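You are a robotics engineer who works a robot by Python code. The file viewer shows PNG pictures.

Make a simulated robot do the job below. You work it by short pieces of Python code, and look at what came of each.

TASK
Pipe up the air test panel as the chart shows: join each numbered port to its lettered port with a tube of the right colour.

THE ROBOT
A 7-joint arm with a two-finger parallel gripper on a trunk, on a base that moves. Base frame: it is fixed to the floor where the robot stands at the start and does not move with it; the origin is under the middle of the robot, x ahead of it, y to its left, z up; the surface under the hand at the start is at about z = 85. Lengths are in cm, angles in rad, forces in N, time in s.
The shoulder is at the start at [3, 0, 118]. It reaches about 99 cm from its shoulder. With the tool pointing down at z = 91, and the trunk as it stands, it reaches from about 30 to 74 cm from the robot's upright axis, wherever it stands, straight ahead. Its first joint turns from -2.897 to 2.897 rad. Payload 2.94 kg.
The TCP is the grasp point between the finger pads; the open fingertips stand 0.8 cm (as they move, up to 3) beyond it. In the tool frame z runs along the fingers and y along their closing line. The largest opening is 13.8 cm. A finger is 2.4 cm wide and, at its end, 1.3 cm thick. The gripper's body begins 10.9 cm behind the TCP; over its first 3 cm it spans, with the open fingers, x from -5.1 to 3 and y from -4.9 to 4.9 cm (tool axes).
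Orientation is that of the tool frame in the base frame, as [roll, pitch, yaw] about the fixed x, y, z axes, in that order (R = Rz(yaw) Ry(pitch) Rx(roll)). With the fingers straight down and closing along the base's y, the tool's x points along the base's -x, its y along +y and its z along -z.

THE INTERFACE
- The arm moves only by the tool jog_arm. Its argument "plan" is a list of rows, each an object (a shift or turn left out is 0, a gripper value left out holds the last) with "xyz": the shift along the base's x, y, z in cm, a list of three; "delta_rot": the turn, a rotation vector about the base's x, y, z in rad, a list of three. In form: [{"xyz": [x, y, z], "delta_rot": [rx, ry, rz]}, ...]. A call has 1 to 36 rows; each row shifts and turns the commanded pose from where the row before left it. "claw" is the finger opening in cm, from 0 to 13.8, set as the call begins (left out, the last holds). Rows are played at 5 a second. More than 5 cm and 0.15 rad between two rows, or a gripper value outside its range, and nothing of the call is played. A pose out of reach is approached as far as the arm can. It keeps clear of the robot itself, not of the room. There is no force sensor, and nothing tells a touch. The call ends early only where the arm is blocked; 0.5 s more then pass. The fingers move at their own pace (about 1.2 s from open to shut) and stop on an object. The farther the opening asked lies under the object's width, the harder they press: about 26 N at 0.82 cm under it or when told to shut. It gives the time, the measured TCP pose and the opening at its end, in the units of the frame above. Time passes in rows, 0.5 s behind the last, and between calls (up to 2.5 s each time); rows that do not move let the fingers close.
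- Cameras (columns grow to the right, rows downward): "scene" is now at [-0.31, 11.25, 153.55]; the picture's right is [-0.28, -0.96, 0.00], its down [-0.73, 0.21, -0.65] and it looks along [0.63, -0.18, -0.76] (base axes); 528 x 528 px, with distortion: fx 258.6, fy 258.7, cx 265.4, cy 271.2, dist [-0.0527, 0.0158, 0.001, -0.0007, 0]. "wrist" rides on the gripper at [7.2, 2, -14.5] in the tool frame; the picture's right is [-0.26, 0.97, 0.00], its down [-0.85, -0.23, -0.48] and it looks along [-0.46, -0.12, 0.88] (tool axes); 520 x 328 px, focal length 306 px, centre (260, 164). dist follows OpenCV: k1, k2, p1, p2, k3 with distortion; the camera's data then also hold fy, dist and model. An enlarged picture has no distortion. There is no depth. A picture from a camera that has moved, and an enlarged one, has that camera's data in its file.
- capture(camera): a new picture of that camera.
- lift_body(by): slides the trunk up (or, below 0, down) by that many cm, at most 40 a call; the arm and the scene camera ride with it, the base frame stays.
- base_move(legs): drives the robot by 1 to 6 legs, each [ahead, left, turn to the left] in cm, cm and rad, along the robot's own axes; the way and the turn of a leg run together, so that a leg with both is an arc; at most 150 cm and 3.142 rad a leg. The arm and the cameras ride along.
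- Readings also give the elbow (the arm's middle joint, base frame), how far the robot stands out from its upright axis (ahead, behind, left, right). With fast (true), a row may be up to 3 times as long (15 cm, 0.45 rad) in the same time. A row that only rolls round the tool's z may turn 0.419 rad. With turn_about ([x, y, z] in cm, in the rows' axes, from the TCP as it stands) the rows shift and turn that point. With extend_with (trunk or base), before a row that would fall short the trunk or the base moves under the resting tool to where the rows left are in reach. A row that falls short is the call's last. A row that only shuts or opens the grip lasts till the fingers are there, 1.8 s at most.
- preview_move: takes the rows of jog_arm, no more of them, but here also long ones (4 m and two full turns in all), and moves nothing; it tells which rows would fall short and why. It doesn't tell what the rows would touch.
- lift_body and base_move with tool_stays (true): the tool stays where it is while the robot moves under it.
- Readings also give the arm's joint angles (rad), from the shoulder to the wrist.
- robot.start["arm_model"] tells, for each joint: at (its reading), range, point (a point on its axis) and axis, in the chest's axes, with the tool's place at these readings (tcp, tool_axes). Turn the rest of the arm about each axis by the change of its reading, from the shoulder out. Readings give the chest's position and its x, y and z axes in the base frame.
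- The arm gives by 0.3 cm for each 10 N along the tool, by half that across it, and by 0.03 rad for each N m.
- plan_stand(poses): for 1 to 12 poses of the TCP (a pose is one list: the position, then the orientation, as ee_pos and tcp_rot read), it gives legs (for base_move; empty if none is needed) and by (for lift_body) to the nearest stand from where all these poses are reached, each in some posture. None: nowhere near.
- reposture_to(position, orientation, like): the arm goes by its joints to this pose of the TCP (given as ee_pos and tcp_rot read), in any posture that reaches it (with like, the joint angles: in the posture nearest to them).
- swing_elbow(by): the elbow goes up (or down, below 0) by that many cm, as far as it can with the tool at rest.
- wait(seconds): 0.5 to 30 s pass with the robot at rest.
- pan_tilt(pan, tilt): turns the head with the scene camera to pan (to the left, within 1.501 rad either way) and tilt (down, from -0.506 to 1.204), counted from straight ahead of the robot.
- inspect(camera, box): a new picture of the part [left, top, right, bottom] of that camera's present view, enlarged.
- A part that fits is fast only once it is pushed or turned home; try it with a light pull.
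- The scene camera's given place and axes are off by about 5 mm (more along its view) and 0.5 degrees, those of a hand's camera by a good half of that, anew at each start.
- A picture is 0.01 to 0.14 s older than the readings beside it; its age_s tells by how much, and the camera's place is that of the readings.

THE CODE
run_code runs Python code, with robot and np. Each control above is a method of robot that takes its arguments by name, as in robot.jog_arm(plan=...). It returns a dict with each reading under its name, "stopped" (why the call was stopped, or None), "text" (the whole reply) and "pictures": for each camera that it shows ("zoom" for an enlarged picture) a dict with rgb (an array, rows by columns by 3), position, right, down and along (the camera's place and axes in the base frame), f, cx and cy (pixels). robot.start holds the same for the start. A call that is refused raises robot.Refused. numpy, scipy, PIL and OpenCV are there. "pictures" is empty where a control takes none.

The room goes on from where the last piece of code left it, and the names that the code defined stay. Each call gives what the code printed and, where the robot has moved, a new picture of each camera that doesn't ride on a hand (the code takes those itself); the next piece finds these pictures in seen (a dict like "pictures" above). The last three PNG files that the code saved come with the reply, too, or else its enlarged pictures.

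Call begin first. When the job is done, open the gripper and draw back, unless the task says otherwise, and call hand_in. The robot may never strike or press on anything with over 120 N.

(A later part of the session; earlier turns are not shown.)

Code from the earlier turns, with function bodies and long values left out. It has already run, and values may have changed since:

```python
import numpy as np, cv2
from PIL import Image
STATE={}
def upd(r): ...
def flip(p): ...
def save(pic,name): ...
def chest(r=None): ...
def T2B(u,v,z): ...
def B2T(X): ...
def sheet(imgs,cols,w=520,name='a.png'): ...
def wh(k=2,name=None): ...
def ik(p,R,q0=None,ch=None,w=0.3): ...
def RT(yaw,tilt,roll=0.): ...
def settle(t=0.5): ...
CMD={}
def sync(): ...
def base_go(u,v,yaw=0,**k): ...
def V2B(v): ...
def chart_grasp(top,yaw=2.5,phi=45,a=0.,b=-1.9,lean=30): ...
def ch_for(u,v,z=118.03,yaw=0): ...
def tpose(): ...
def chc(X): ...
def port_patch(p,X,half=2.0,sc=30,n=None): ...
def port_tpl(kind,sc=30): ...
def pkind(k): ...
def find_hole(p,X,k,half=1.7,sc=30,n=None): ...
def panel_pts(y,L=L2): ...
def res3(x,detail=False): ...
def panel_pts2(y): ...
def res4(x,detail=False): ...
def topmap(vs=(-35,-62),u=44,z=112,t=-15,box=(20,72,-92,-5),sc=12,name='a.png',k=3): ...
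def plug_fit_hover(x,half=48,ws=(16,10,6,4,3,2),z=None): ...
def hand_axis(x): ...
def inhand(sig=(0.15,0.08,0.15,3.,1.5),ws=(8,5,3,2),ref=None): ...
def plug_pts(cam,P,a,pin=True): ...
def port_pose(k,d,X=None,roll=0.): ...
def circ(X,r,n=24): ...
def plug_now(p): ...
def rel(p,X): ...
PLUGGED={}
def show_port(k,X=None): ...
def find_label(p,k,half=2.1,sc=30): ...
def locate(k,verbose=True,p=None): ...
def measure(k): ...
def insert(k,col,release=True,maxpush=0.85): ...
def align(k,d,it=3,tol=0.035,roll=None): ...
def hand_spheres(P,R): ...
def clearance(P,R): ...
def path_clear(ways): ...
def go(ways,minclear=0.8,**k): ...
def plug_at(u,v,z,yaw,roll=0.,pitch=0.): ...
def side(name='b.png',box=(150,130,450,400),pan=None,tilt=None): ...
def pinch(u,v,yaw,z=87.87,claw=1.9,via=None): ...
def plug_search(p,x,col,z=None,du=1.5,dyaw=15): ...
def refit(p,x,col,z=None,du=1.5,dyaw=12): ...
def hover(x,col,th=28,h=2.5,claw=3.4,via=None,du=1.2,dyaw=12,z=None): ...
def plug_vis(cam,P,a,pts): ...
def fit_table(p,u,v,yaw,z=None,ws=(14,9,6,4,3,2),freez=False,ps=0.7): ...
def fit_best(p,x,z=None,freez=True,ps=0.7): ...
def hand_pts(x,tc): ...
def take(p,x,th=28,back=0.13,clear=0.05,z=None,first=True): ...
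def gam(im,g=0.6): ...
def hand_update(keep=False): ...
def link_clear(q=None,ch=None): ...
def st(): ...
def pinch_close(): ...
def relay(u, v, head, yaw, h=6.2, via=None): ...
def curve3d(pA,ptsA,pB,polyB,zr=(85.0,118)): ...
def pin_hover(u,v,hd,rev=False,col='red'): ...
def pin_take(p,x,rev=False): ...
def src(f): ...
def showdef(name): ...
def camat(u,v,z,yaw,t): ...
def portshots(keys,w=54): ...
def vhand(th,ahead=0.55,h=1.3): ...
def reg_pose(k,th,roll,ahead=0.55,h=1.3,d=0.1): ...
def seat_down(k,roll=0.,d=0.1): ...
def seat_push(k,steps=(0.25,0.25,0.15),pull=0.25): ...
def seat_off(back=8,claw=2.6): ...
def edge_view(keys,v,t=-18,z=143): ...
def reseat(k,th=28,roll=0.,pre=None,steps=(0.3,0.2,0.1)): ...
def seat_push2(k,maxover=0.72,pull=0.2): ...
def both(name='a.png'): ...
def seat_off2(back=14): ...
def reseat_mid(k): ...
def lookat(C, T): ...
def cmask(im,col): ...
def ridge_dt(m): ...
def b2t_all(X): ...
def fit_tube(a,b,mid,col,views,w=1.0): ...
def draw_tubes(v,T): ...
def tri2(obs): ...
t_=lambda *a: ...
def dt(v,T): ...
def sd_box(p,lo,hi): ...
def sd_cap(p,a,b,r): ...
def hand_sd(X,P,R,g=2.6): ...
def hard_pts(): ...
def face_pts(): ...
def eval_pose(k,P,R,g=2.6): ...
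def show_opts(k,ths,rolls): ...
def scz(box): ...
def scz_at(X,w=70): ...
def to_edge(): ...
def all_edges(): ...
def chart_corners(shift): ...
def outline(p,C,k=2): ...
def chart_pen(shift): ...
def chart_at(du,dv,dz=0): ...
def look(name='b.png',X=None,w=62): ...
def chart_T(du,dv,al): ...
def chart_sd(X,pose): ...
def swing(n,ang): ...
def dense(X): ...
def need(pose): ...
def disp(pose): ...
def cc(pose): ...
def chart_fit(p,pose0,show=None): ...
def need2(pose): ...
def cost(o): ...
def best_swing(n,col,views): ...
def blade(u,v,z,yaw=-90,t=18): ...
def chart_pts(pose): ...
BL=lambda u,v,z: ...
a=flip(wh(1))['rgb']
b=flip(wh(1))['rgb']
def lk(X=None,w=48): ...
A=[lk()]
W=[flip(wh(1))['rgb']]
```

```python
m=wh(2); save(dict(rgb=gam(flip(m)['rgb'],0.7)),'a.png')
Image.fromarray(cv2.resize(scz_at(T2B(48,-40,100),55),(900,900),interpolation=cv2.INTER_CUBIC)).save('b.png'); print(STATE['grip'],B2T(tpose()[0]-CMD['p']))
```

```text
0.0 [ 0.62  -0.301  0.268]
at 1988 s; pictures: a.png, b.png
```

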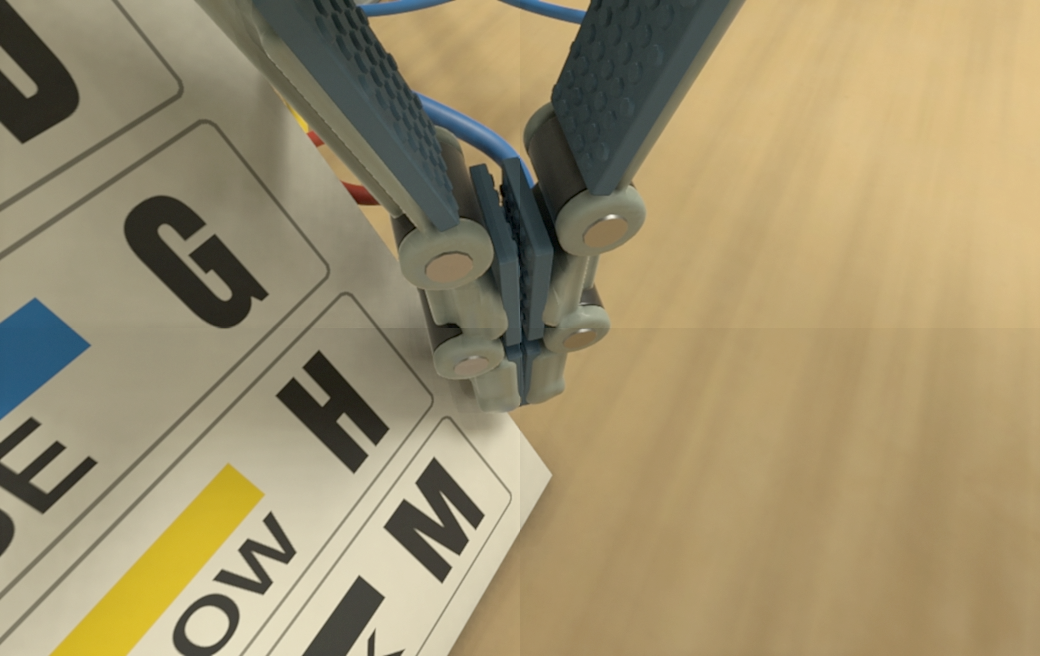

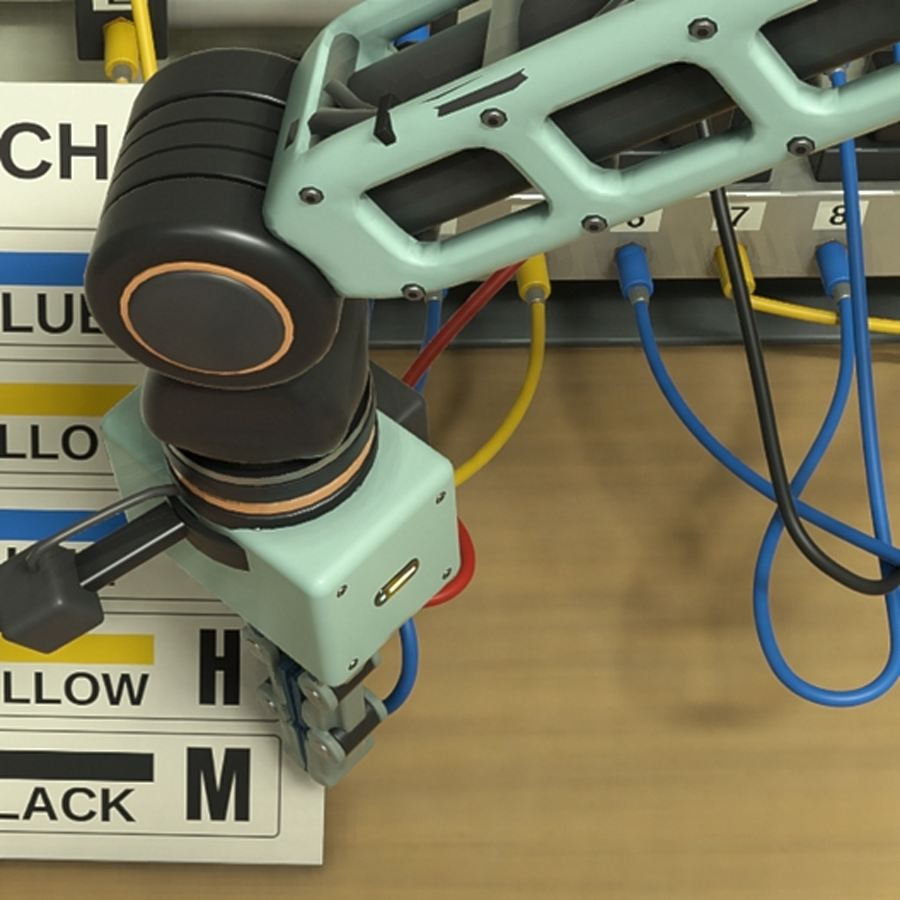

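```python
def lk2(): return cv2.resize(scz_at(T2B(50,-42,100),55),(620,620),interpolation=cv2.INTER_CUBIC)
A=[]
go([BL(41.5,-41,90.5)],step=0.6,quiet=True,minclear=-99); settle(); A.append(lk2()); W=[flip(wh(1))['rgb']]
go([BL(38.5,-41,90.5)],step=0.5,quiet=True,minclear=-99); settle(); A.append(lk2()); W.append(flip(wh(1))['rgb']); print(STATE['q'],B2T(tpose()[0]-CMD['p']))
sheet(A,2,700,'a.png'); sheet([gam(w,0.75) for w in W],2,700,'b.png')
```

```text
[-2.47, -0.859, -2.072, 2.269, -1.382, 0.913, 2.162] [ 0.378 -0.014 -0.177]
at 1993 s; pictures: scene, a.png, b.png
```

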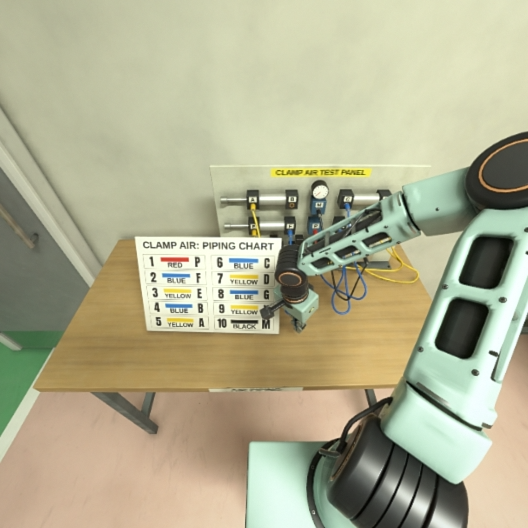

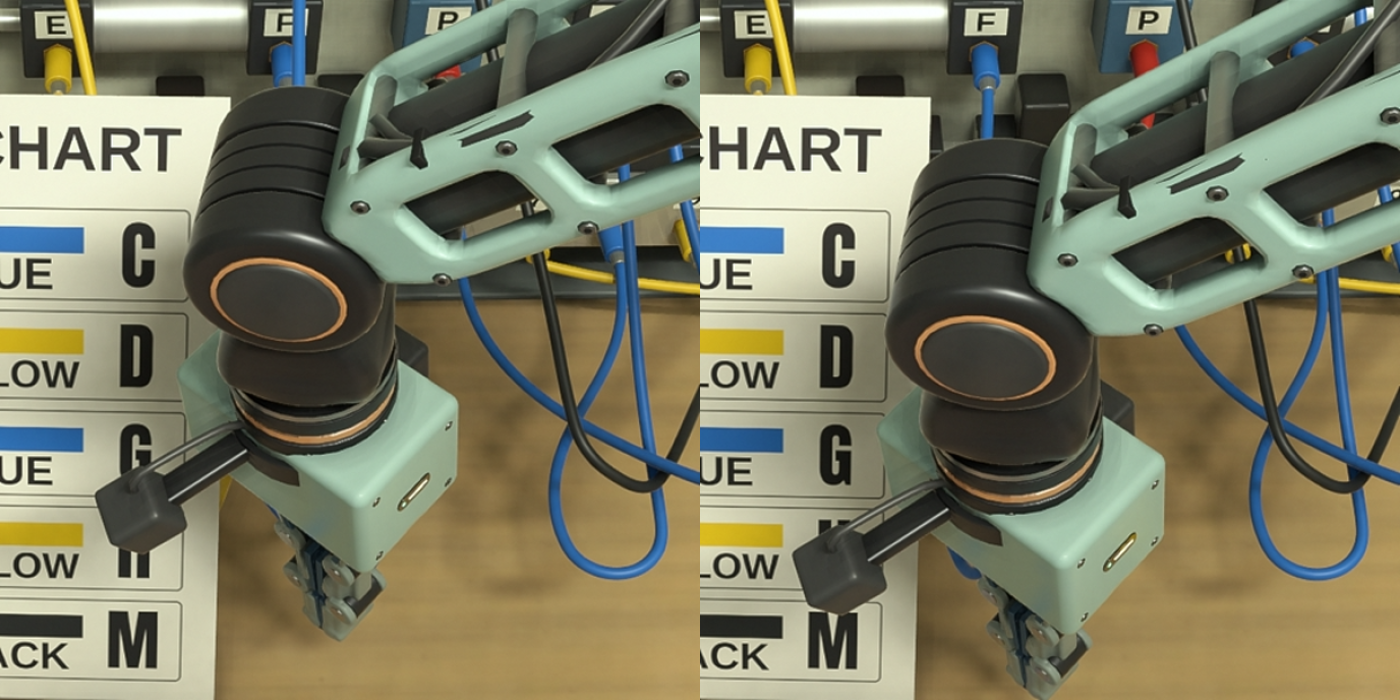

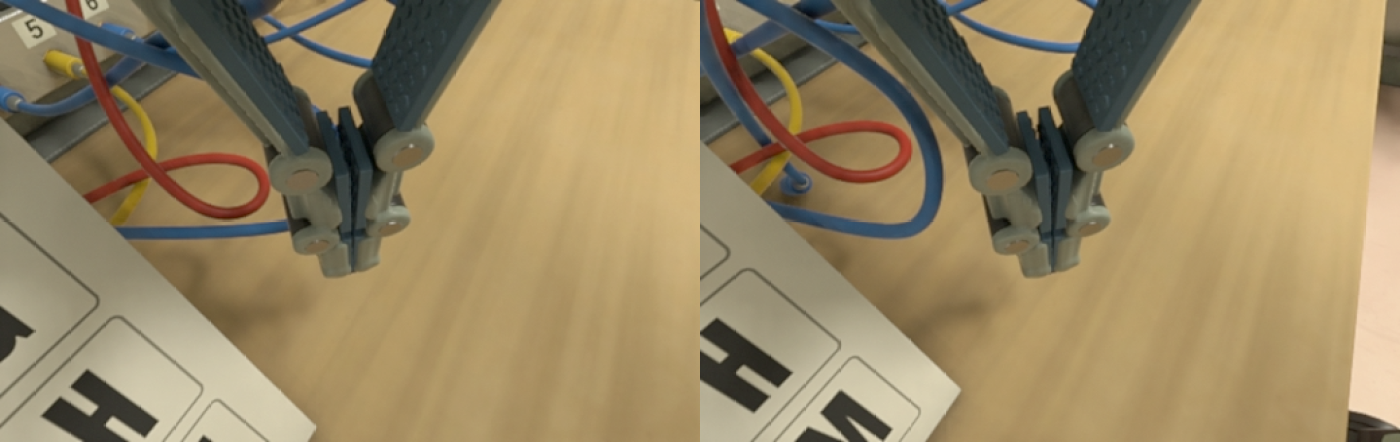

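```python
m=wh(2); save(dict(rgb=gam(flip(m)['rgb'],0.7)),'a.png')
Image.fromarray(cv2.resize(scz_at(T2B(56,-42,104),70),(1000,1000),interpolation=cv2.INTER_CUBIC)).save('b.png')
```

```text
at 1993 s; pictures: a.png, b.png
```

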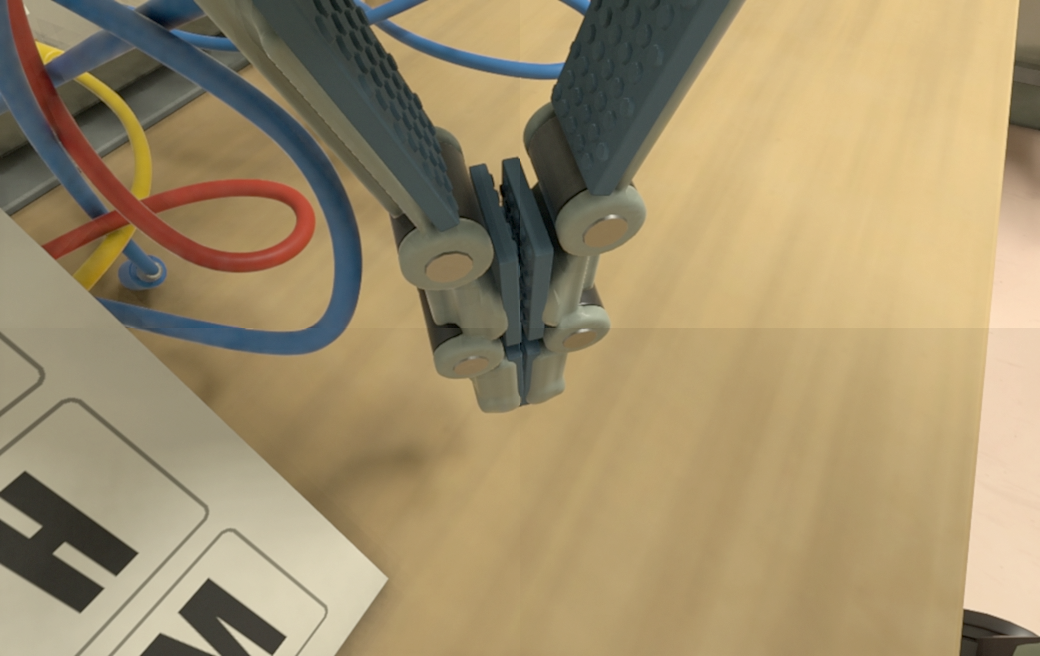

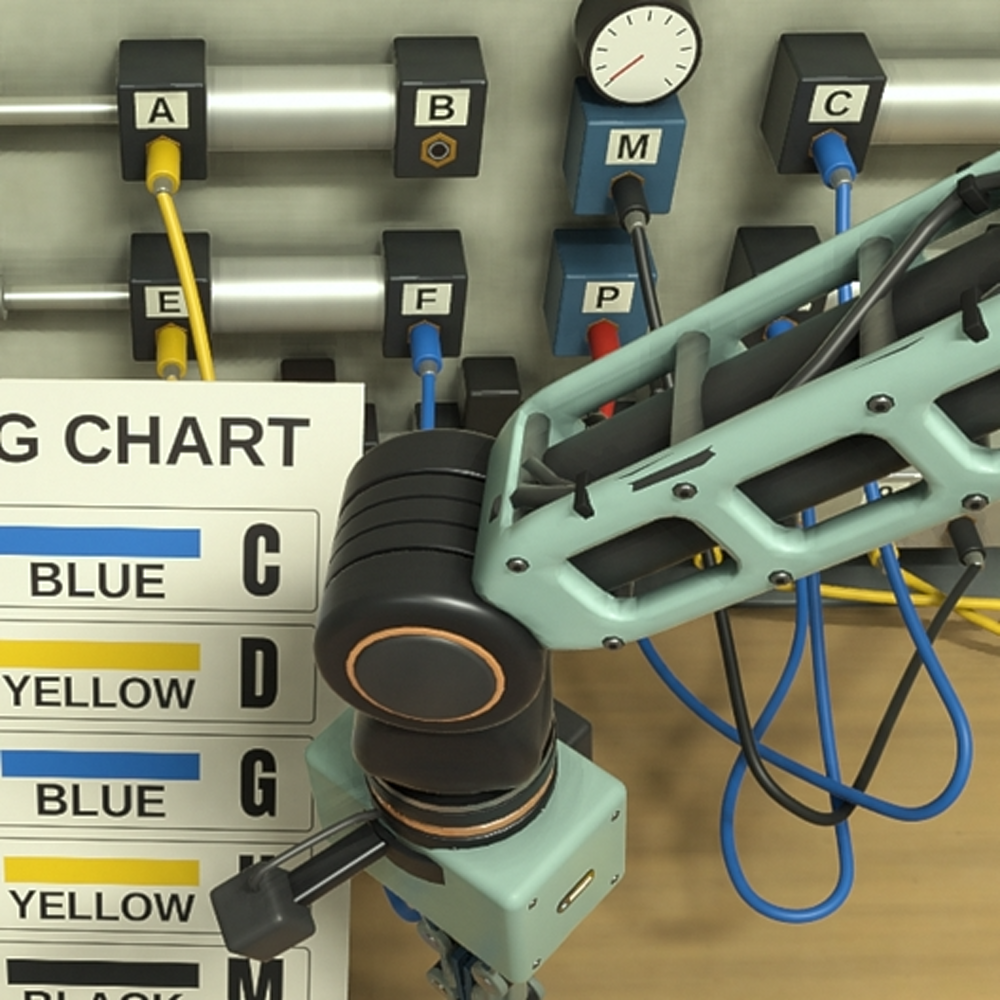

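```python
PLUGGED.pop('B',None)
m0=wh(2)
go([BL(38.5,-43,90.5)],step=0.5,quiet=True,minclear=-99); settle(); m1=wh(2)
sheet([gam(flip(x)['rgb'][:420,:700],0.7) for x in (m0,m1)],2,780,'a.png')
c,Rc=chest(); print(B2T(c)); print(STATE['q'])
for bv in (-20,-70):
    ch=(c+T2B(0,bv+45,0)-T2B(0,0,0),Rc); q,e=ik(CMD['p'],CMD['R'],q0=STATE['q'],ch=ch,w=0.0); print(bv,np.round(q,2),e)
```

```text
[ -2.768 -44.585 121.34 ]
[-2.421, -0.846, -2.079, 2.286, -1.403, 0.894, 2.136]
-20 [-1.77 -0.89 -2.09  2.18 -1.44  0.78  1.44] 3.3012985862234803e-13
-70 [-2.81 -1.42 -1.69  2.04 -1.62  1.48  2.49] 3.611440146662607
at 1995 s; pictures: scene, a.png
```

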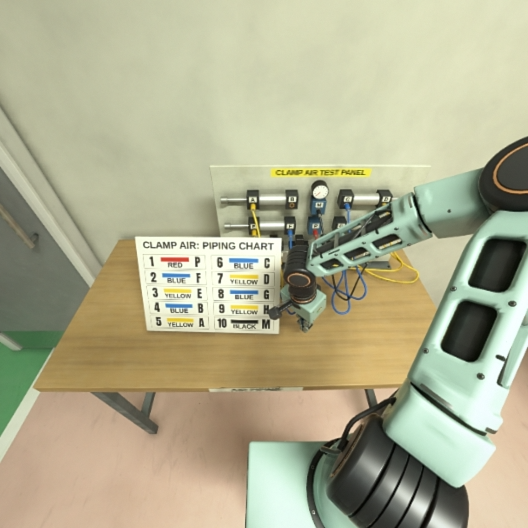

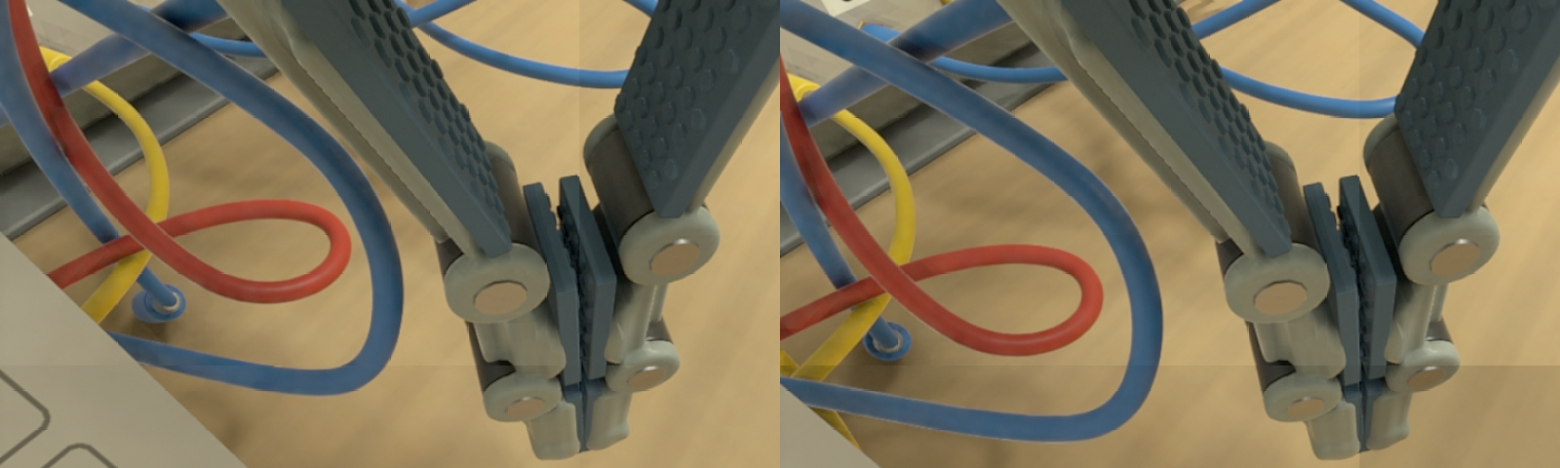

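```python
go([BL(37,-44.5,90.5)],step=0.5,quiet=True,minclear=-99); settle(); m2=wh(2)
sheet([gam(flip(x)['rgb'][:420,:700],0.7) for x in (m1,m2)],2,780,'a.png')
Image.fromarray(cv2.resize(scz_at(T2B(48,-42,100),50),(900,900),interpolation=cv2.INTER_CUBIC)).save('b.png')
```

```text
at 1998 s; pictures: scene, a.png, b.png
```

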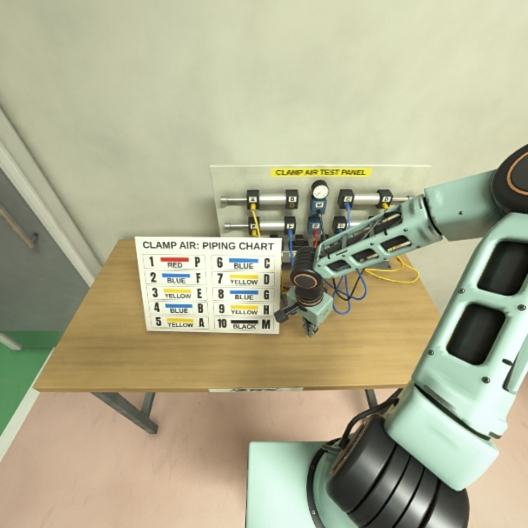

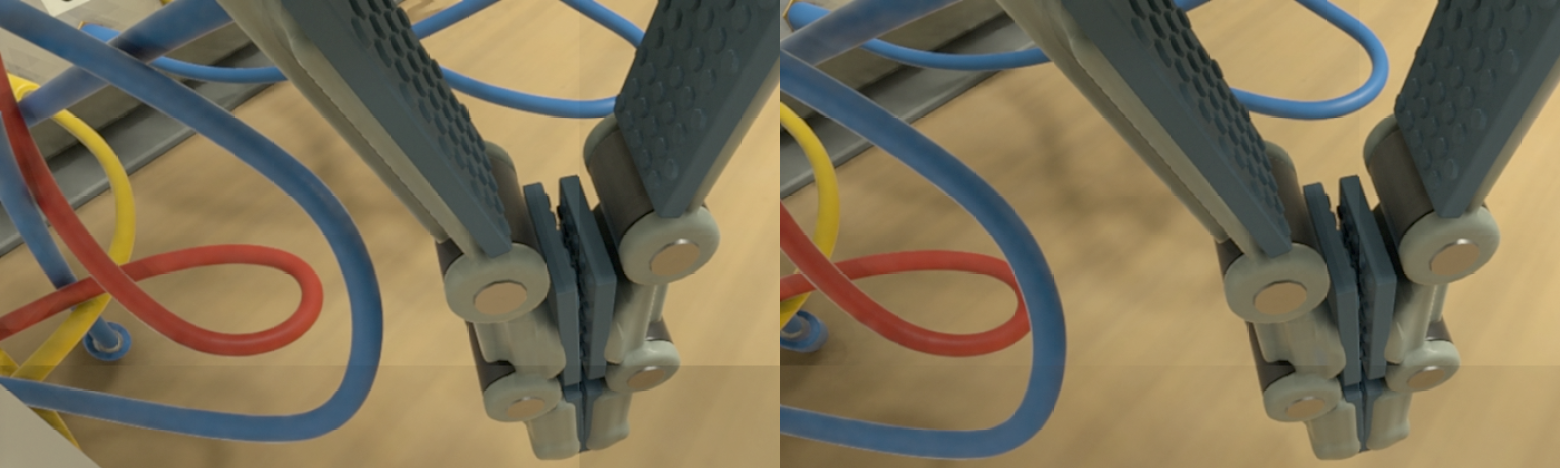

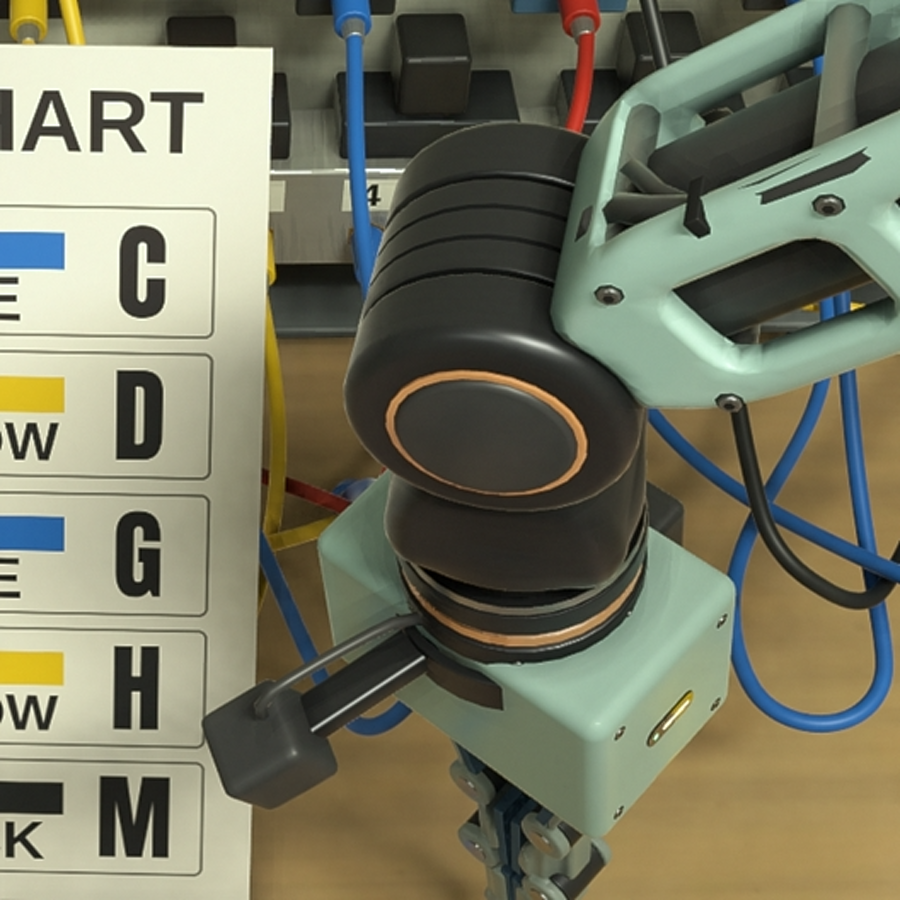

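```python
A=[];W=[]
for w in [(34.5,-43.5,90.5),(31.5,-42,90.5)]:
    go([BL(*w)],step=0.5,quiet=True,minclear=-99); settle(); A.append(cv2.resize(scz_at(T2B(48,-42,100),50),(700,700),interpolation=cv2.INTER_CUBIC)); W.append(gam(flip(wh(1))['rgb'],0.75)); print(STATE['q'],link_clear())
sheet(A,2,700,'a.png'); sheet(W,2,700,'b.png')
```

```text
[-2.365, -0.778, -2.053, 2.449, -1.501, 0.84, 2.279] (13.3, 'chart')
[-2.405, -0.752, -2.037, 2.531, -1.525, 0.833, 2.403] (16.1, 'chart')
at 2002 s; pictures: scene, a.png, b.png
```

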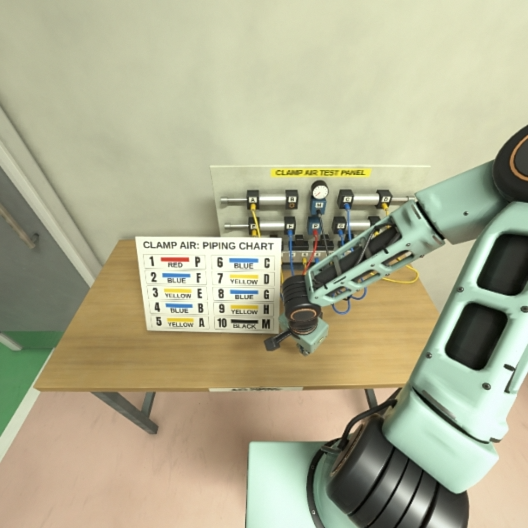

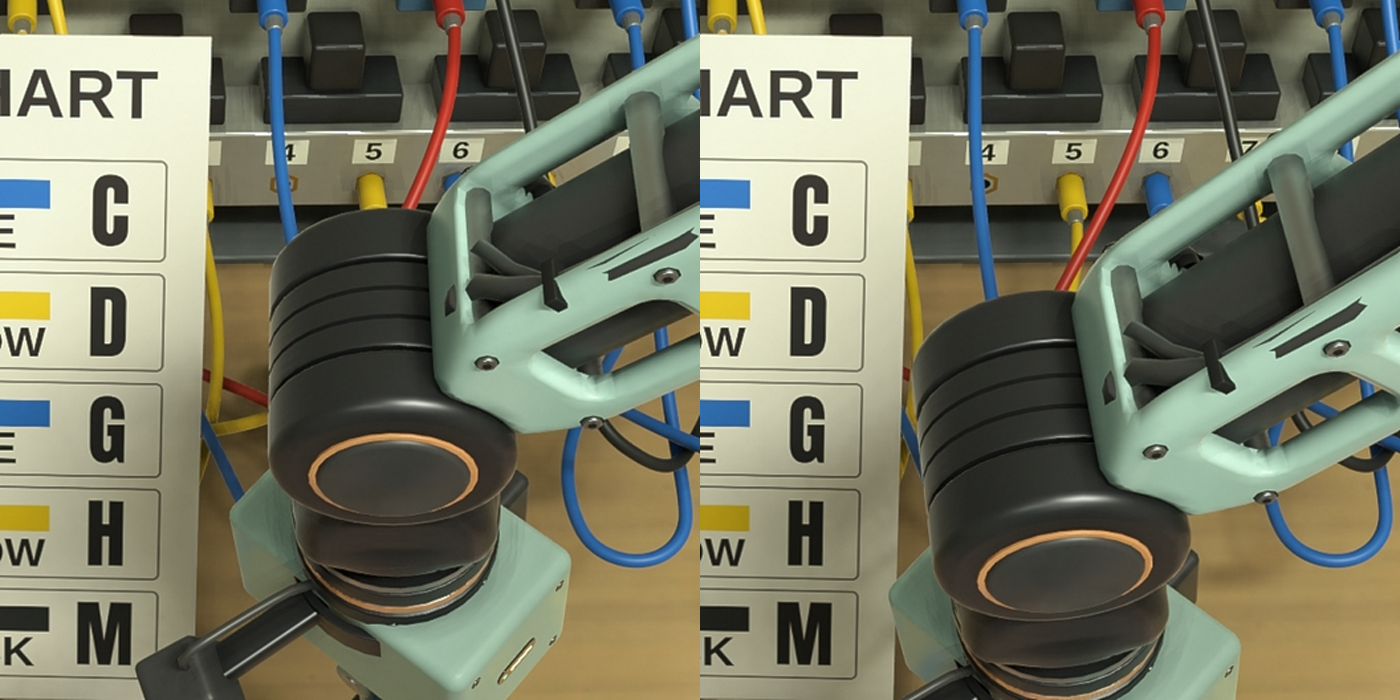

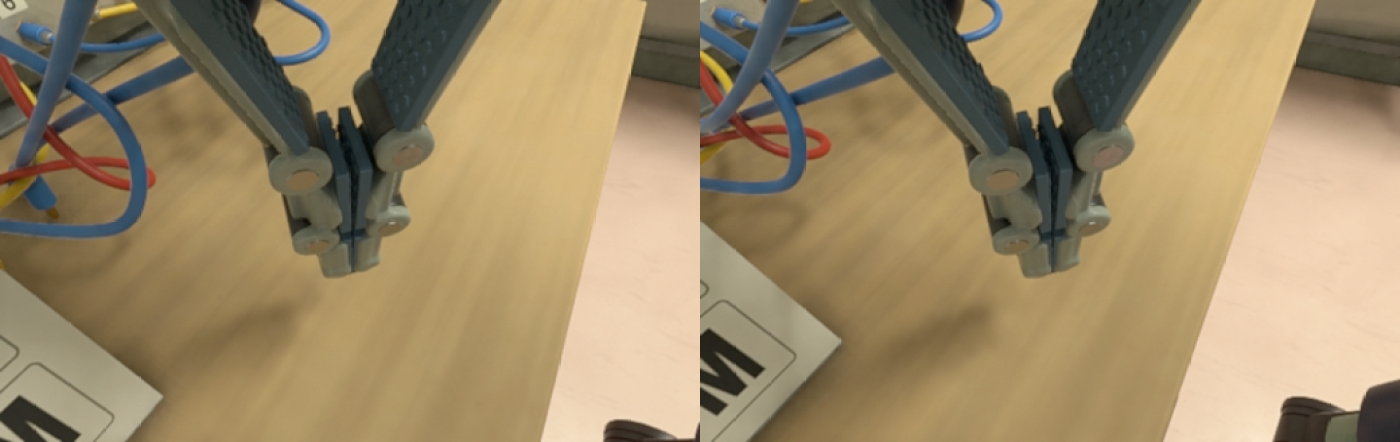

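```python
PLUGGED.pop('4',None)
m=wh(3); im=gam(flip(m)['rgb'],0.55); Image.fromarray(cv2.resize(im[:600,:800],None,fx=1.7,fy=1.7,interpolation=cv2.INTER_CUBIC)).save('a.png')
base_go(-13,-30,tool_stays=True); settle(); print(STATE['q'],link_clear())
Image.fromarray(cv2.resize(scz_at(T2B(45,-42,98),55),(1000,1000),interpolation=cv2.INTER_CUBIC)).save('b.png')
```

```text
base [-13.01 -29.86  -0.31] None tcp [ 31.282 -41.861  93.45 ]
[-2.096, -0.831, -2.136, 2.217, -1.426, 0.78, 1.751] (15.7, 'chart')
at 2007 s; pictures: scene, a.png, b.png
```

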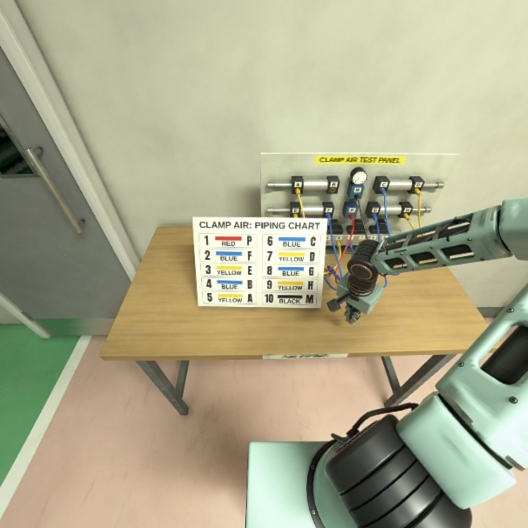

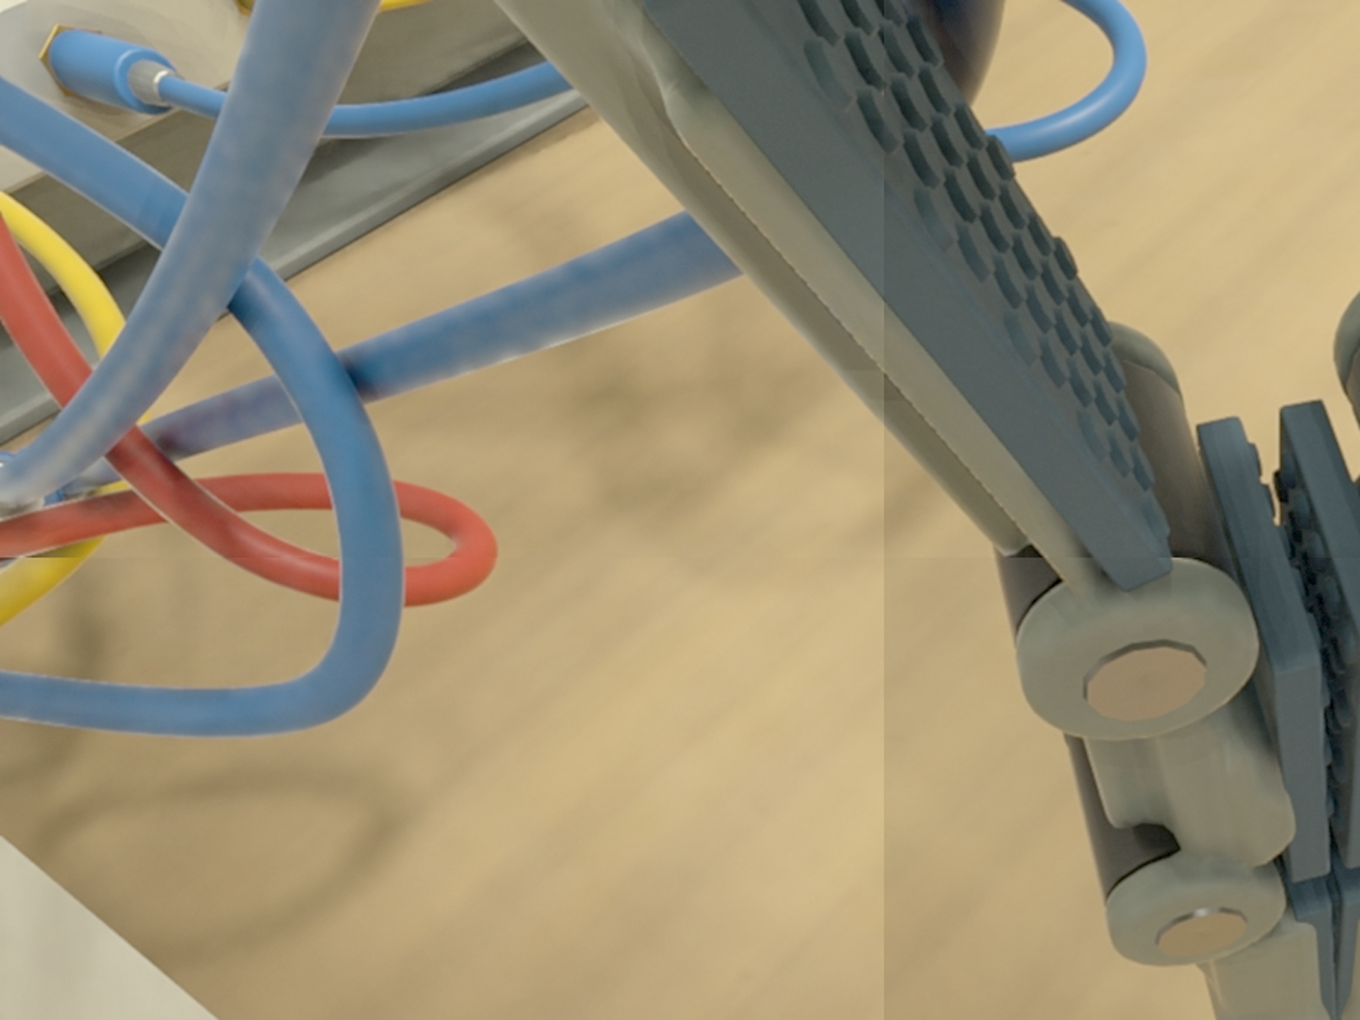

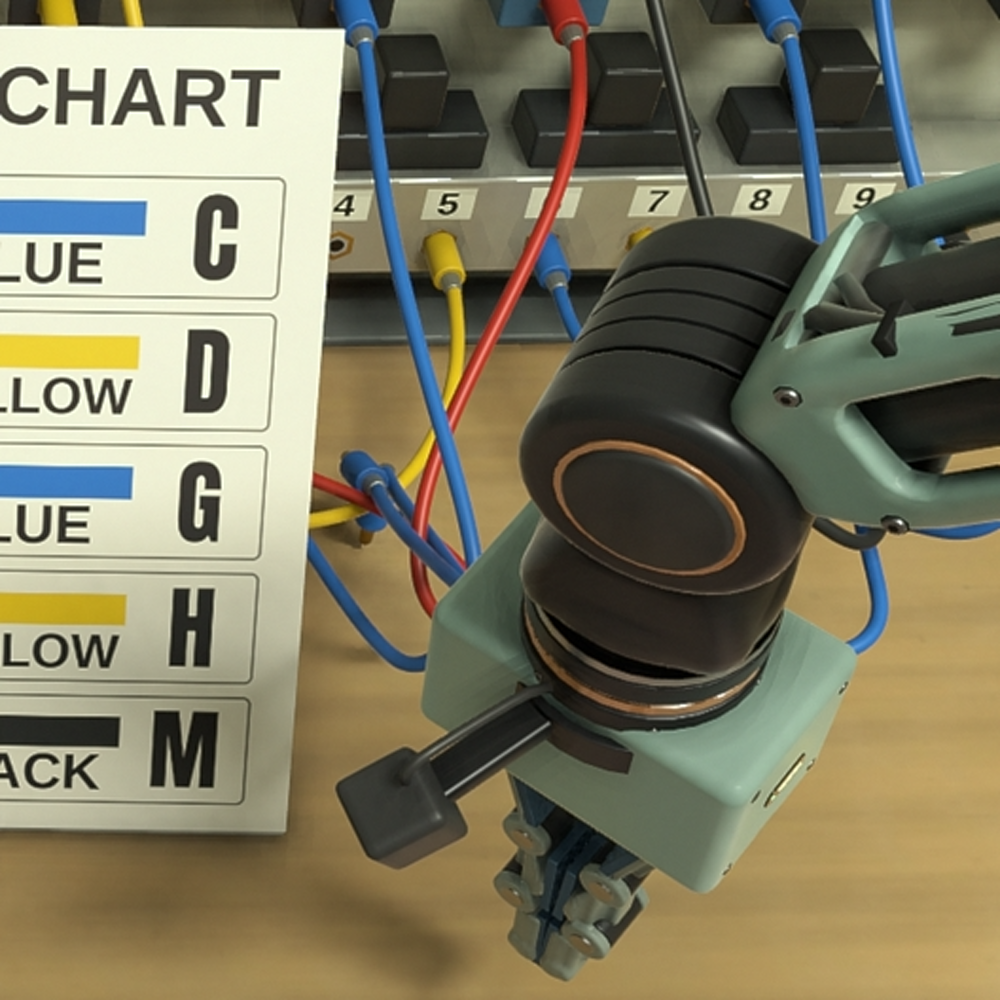

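```python
def lk3(): return cv2.resize(scz_at(T2B(50,-41,94),36),(520,520),interpolation=cv2.INTER_CUBIC)
A=[lk3()]
for w in [(31.5,-42,92.5),(31,-42.3,94.5)]:
    go([BL(*w)],step=0.5,quiet=True,minclear=-99); settle(); A.append(lk3())
print(STATE['q']); sheet(A,3,520,'a.png'); save(dict(rgb=gam(flip(wh(1))['rgb'],0.7)),'b.png')
```

```text
[-2.004, -0.745, -2.025, 2.241, -1.295, 0.806, 1.651]
at 2011 s; pictures: scene, a.png, b.png
```

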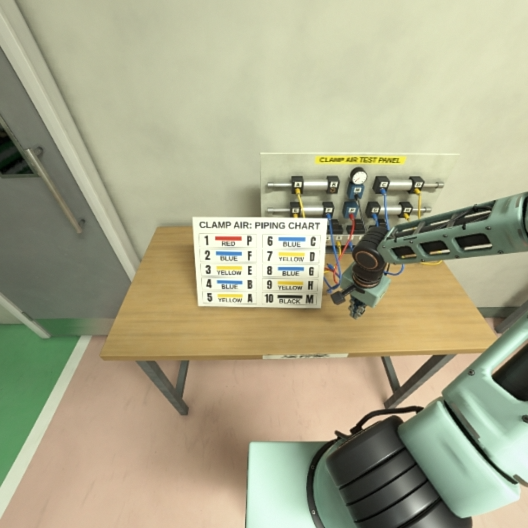

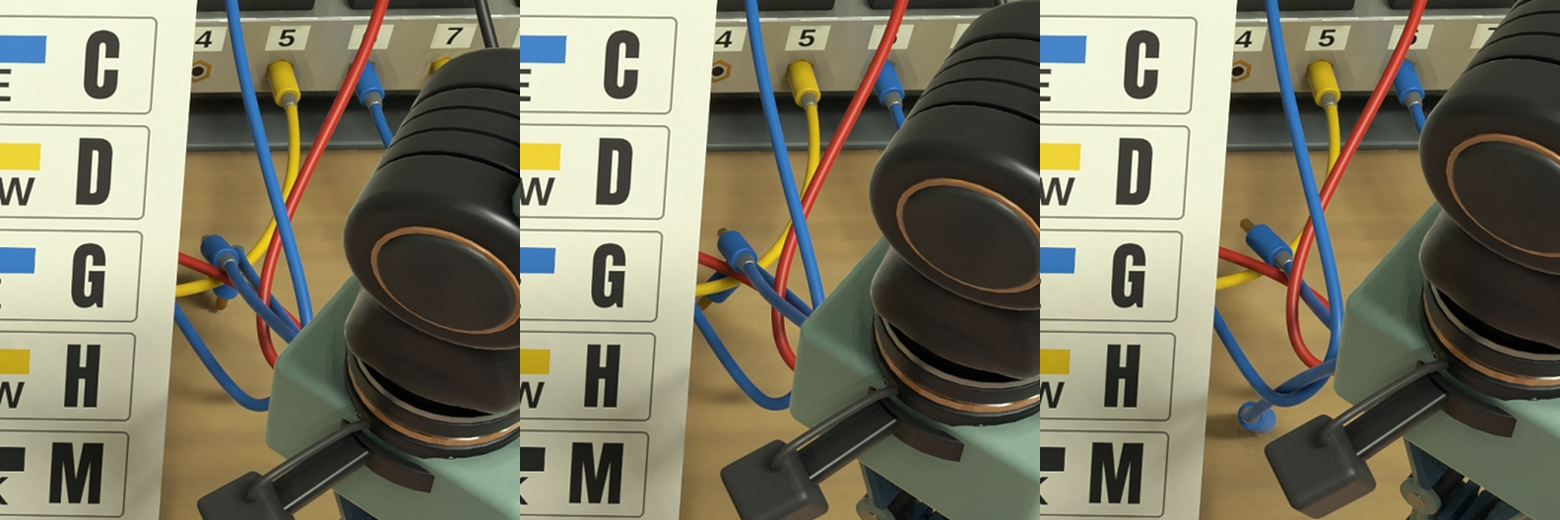

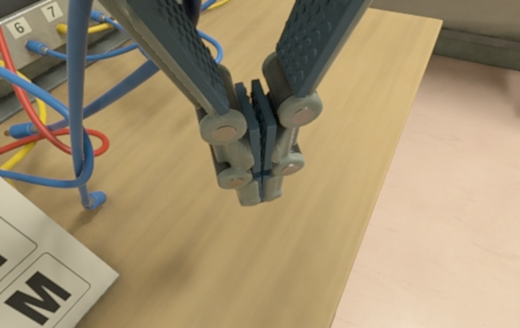

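```python
A=[];W=[]
for w in [(30,-42.5,97.5),(28.5,-43,100.5)]:
    go([BL(*w)],step=0.5,quiet=True,minclear=-99); settle(); A.append(lk3()); W.append(gam(flip(wh(1))['rgb'],0.7))
print(STATE['q']); sheet(A,2,620,'a.png'); sheet(W,2,700,'b.png')
```

```text
[-1.778, -0.618, -1.799, 2.281, -1.091, 0.85, 1.477]
at 2016 s; pictures: scene, a.png, b.png
```

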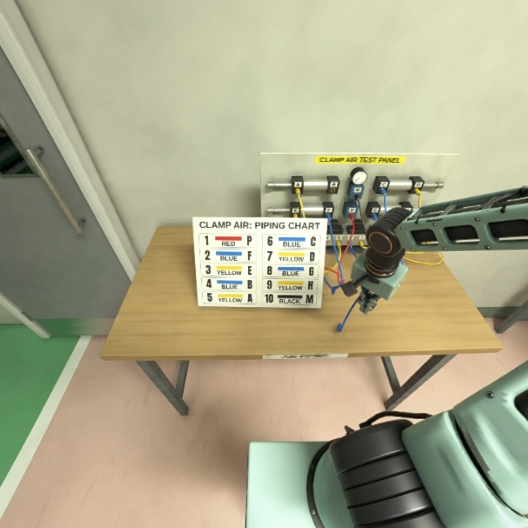

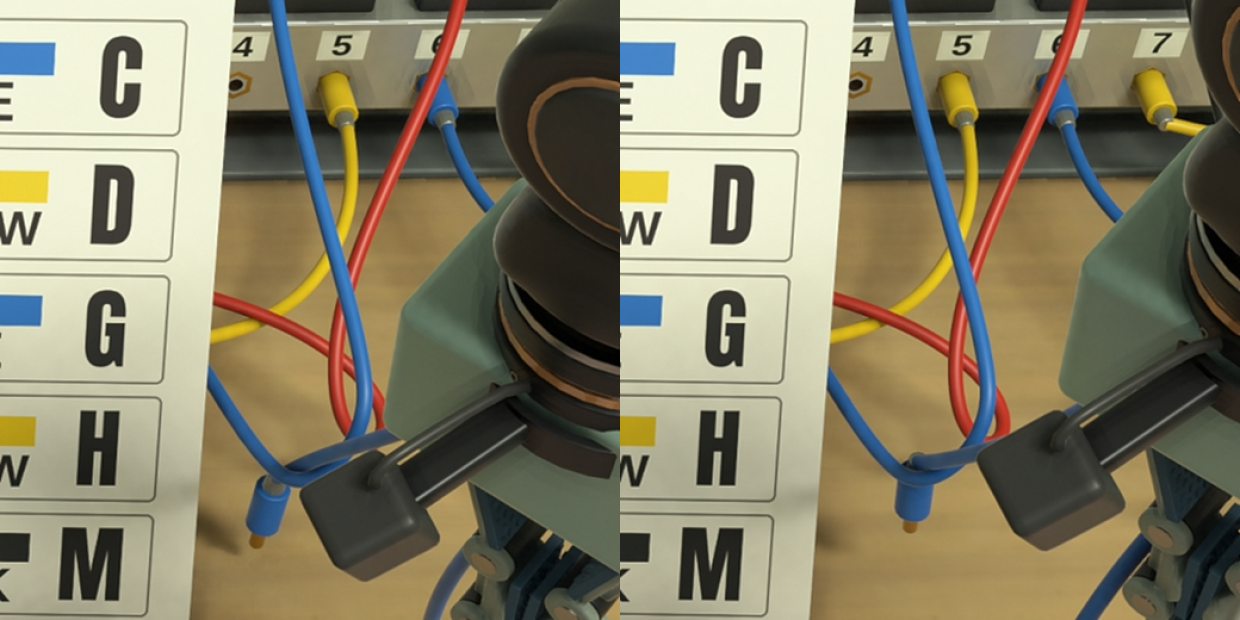

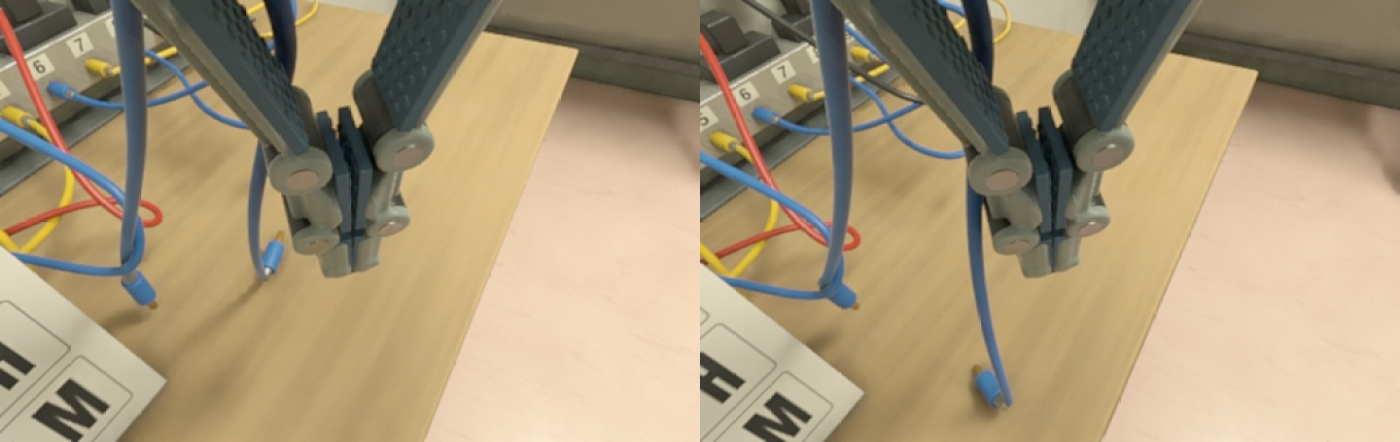

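```python
A=[];W=[]
for w in [(33,-39.5,102.5),(35,-38,106.5)]:
    go([BL(*w)],step=0.5,quiet=True,minclear=-99); settle(); A.append(lk3()); W.append(gam(flip(wh(1))['rgb'],0.7))
print(STATE['q']); sheet(A,2,620,'a.png'); sheet(W,2,700,'b.png')
```

```text
[-1.986, -0.625, -1.772, 2.042, -0.949, 1.042, 1.452]
at 2024 s; pictures: scene, a.png, b.png
```

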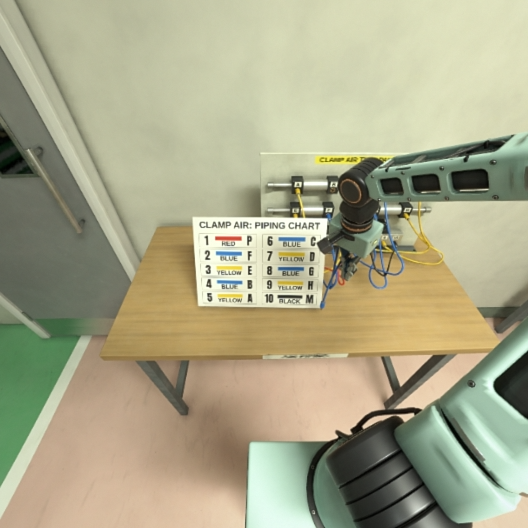

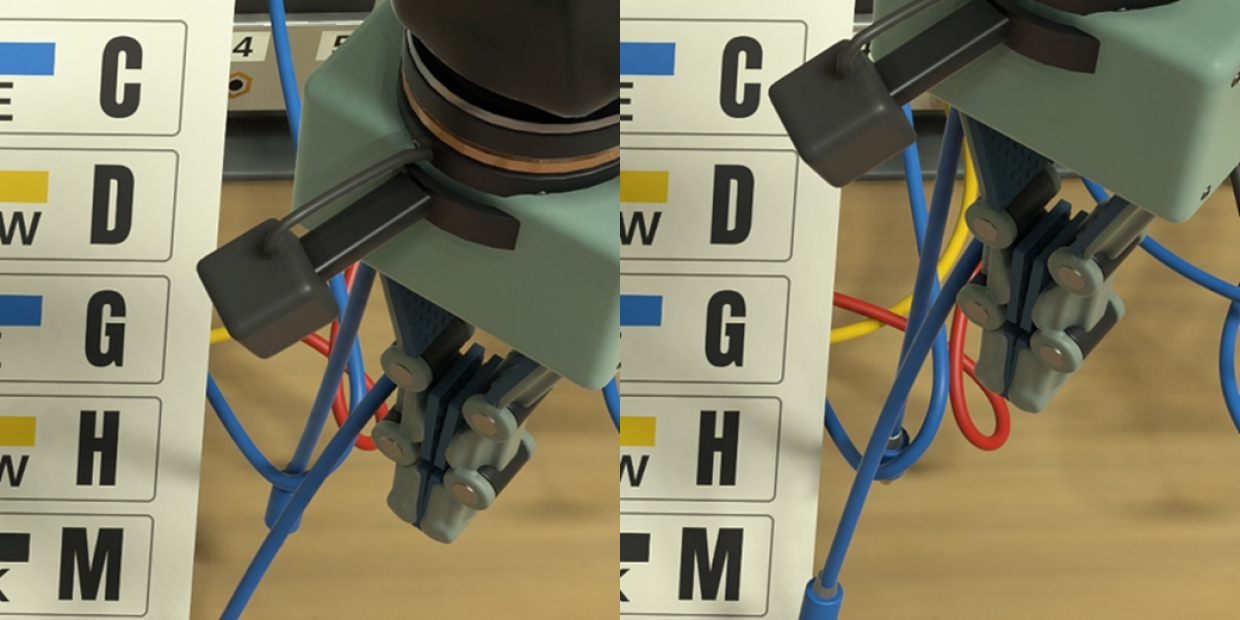

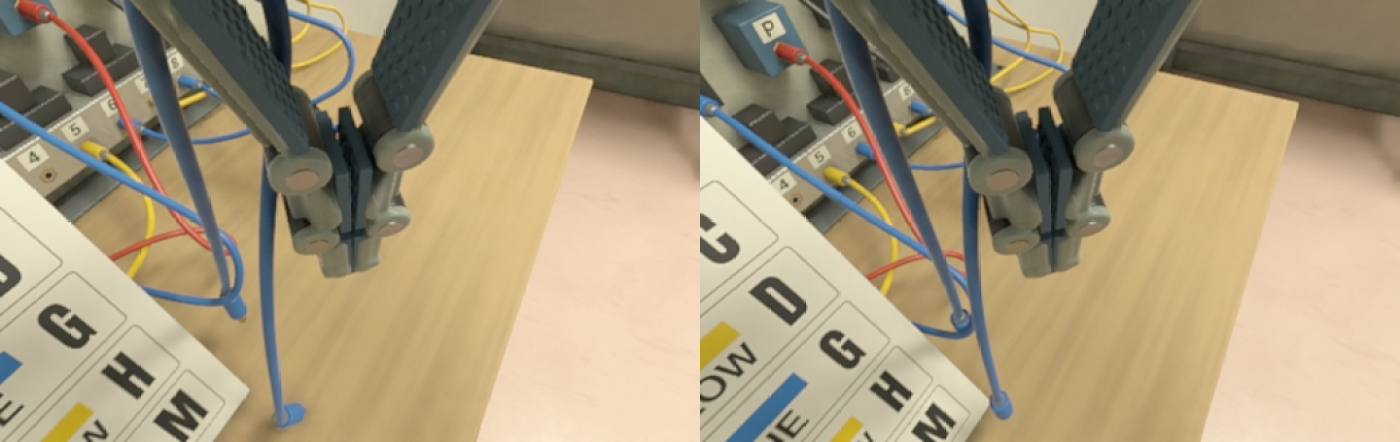

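```python
go([BL(35,-38,113)],step=0.7,quiet=True,minclear=-99); settle(); a=gam(flip(wh(1))['rgb'],0.7)
go([BL(31,-43,114)],step=0.7,quiet=True,minclear=-99); settle(); b=gam(flip(wh(1))['rgb'],0.7); print(STATE['q'])
sheet([a,b],2,700,'b.png')
Image.fromarray(cv2.resize(scz_at(T2B(40,-42,108),70),(900,900),interpolation=cv2.INTER_CUBIC)).save('a.png')
```

```text
[-1.592, -0.571, -1.454, 2.03, -0.813, 1.169, 1.229]
at 2033 s; pictures: scene, b.png, a.png
```

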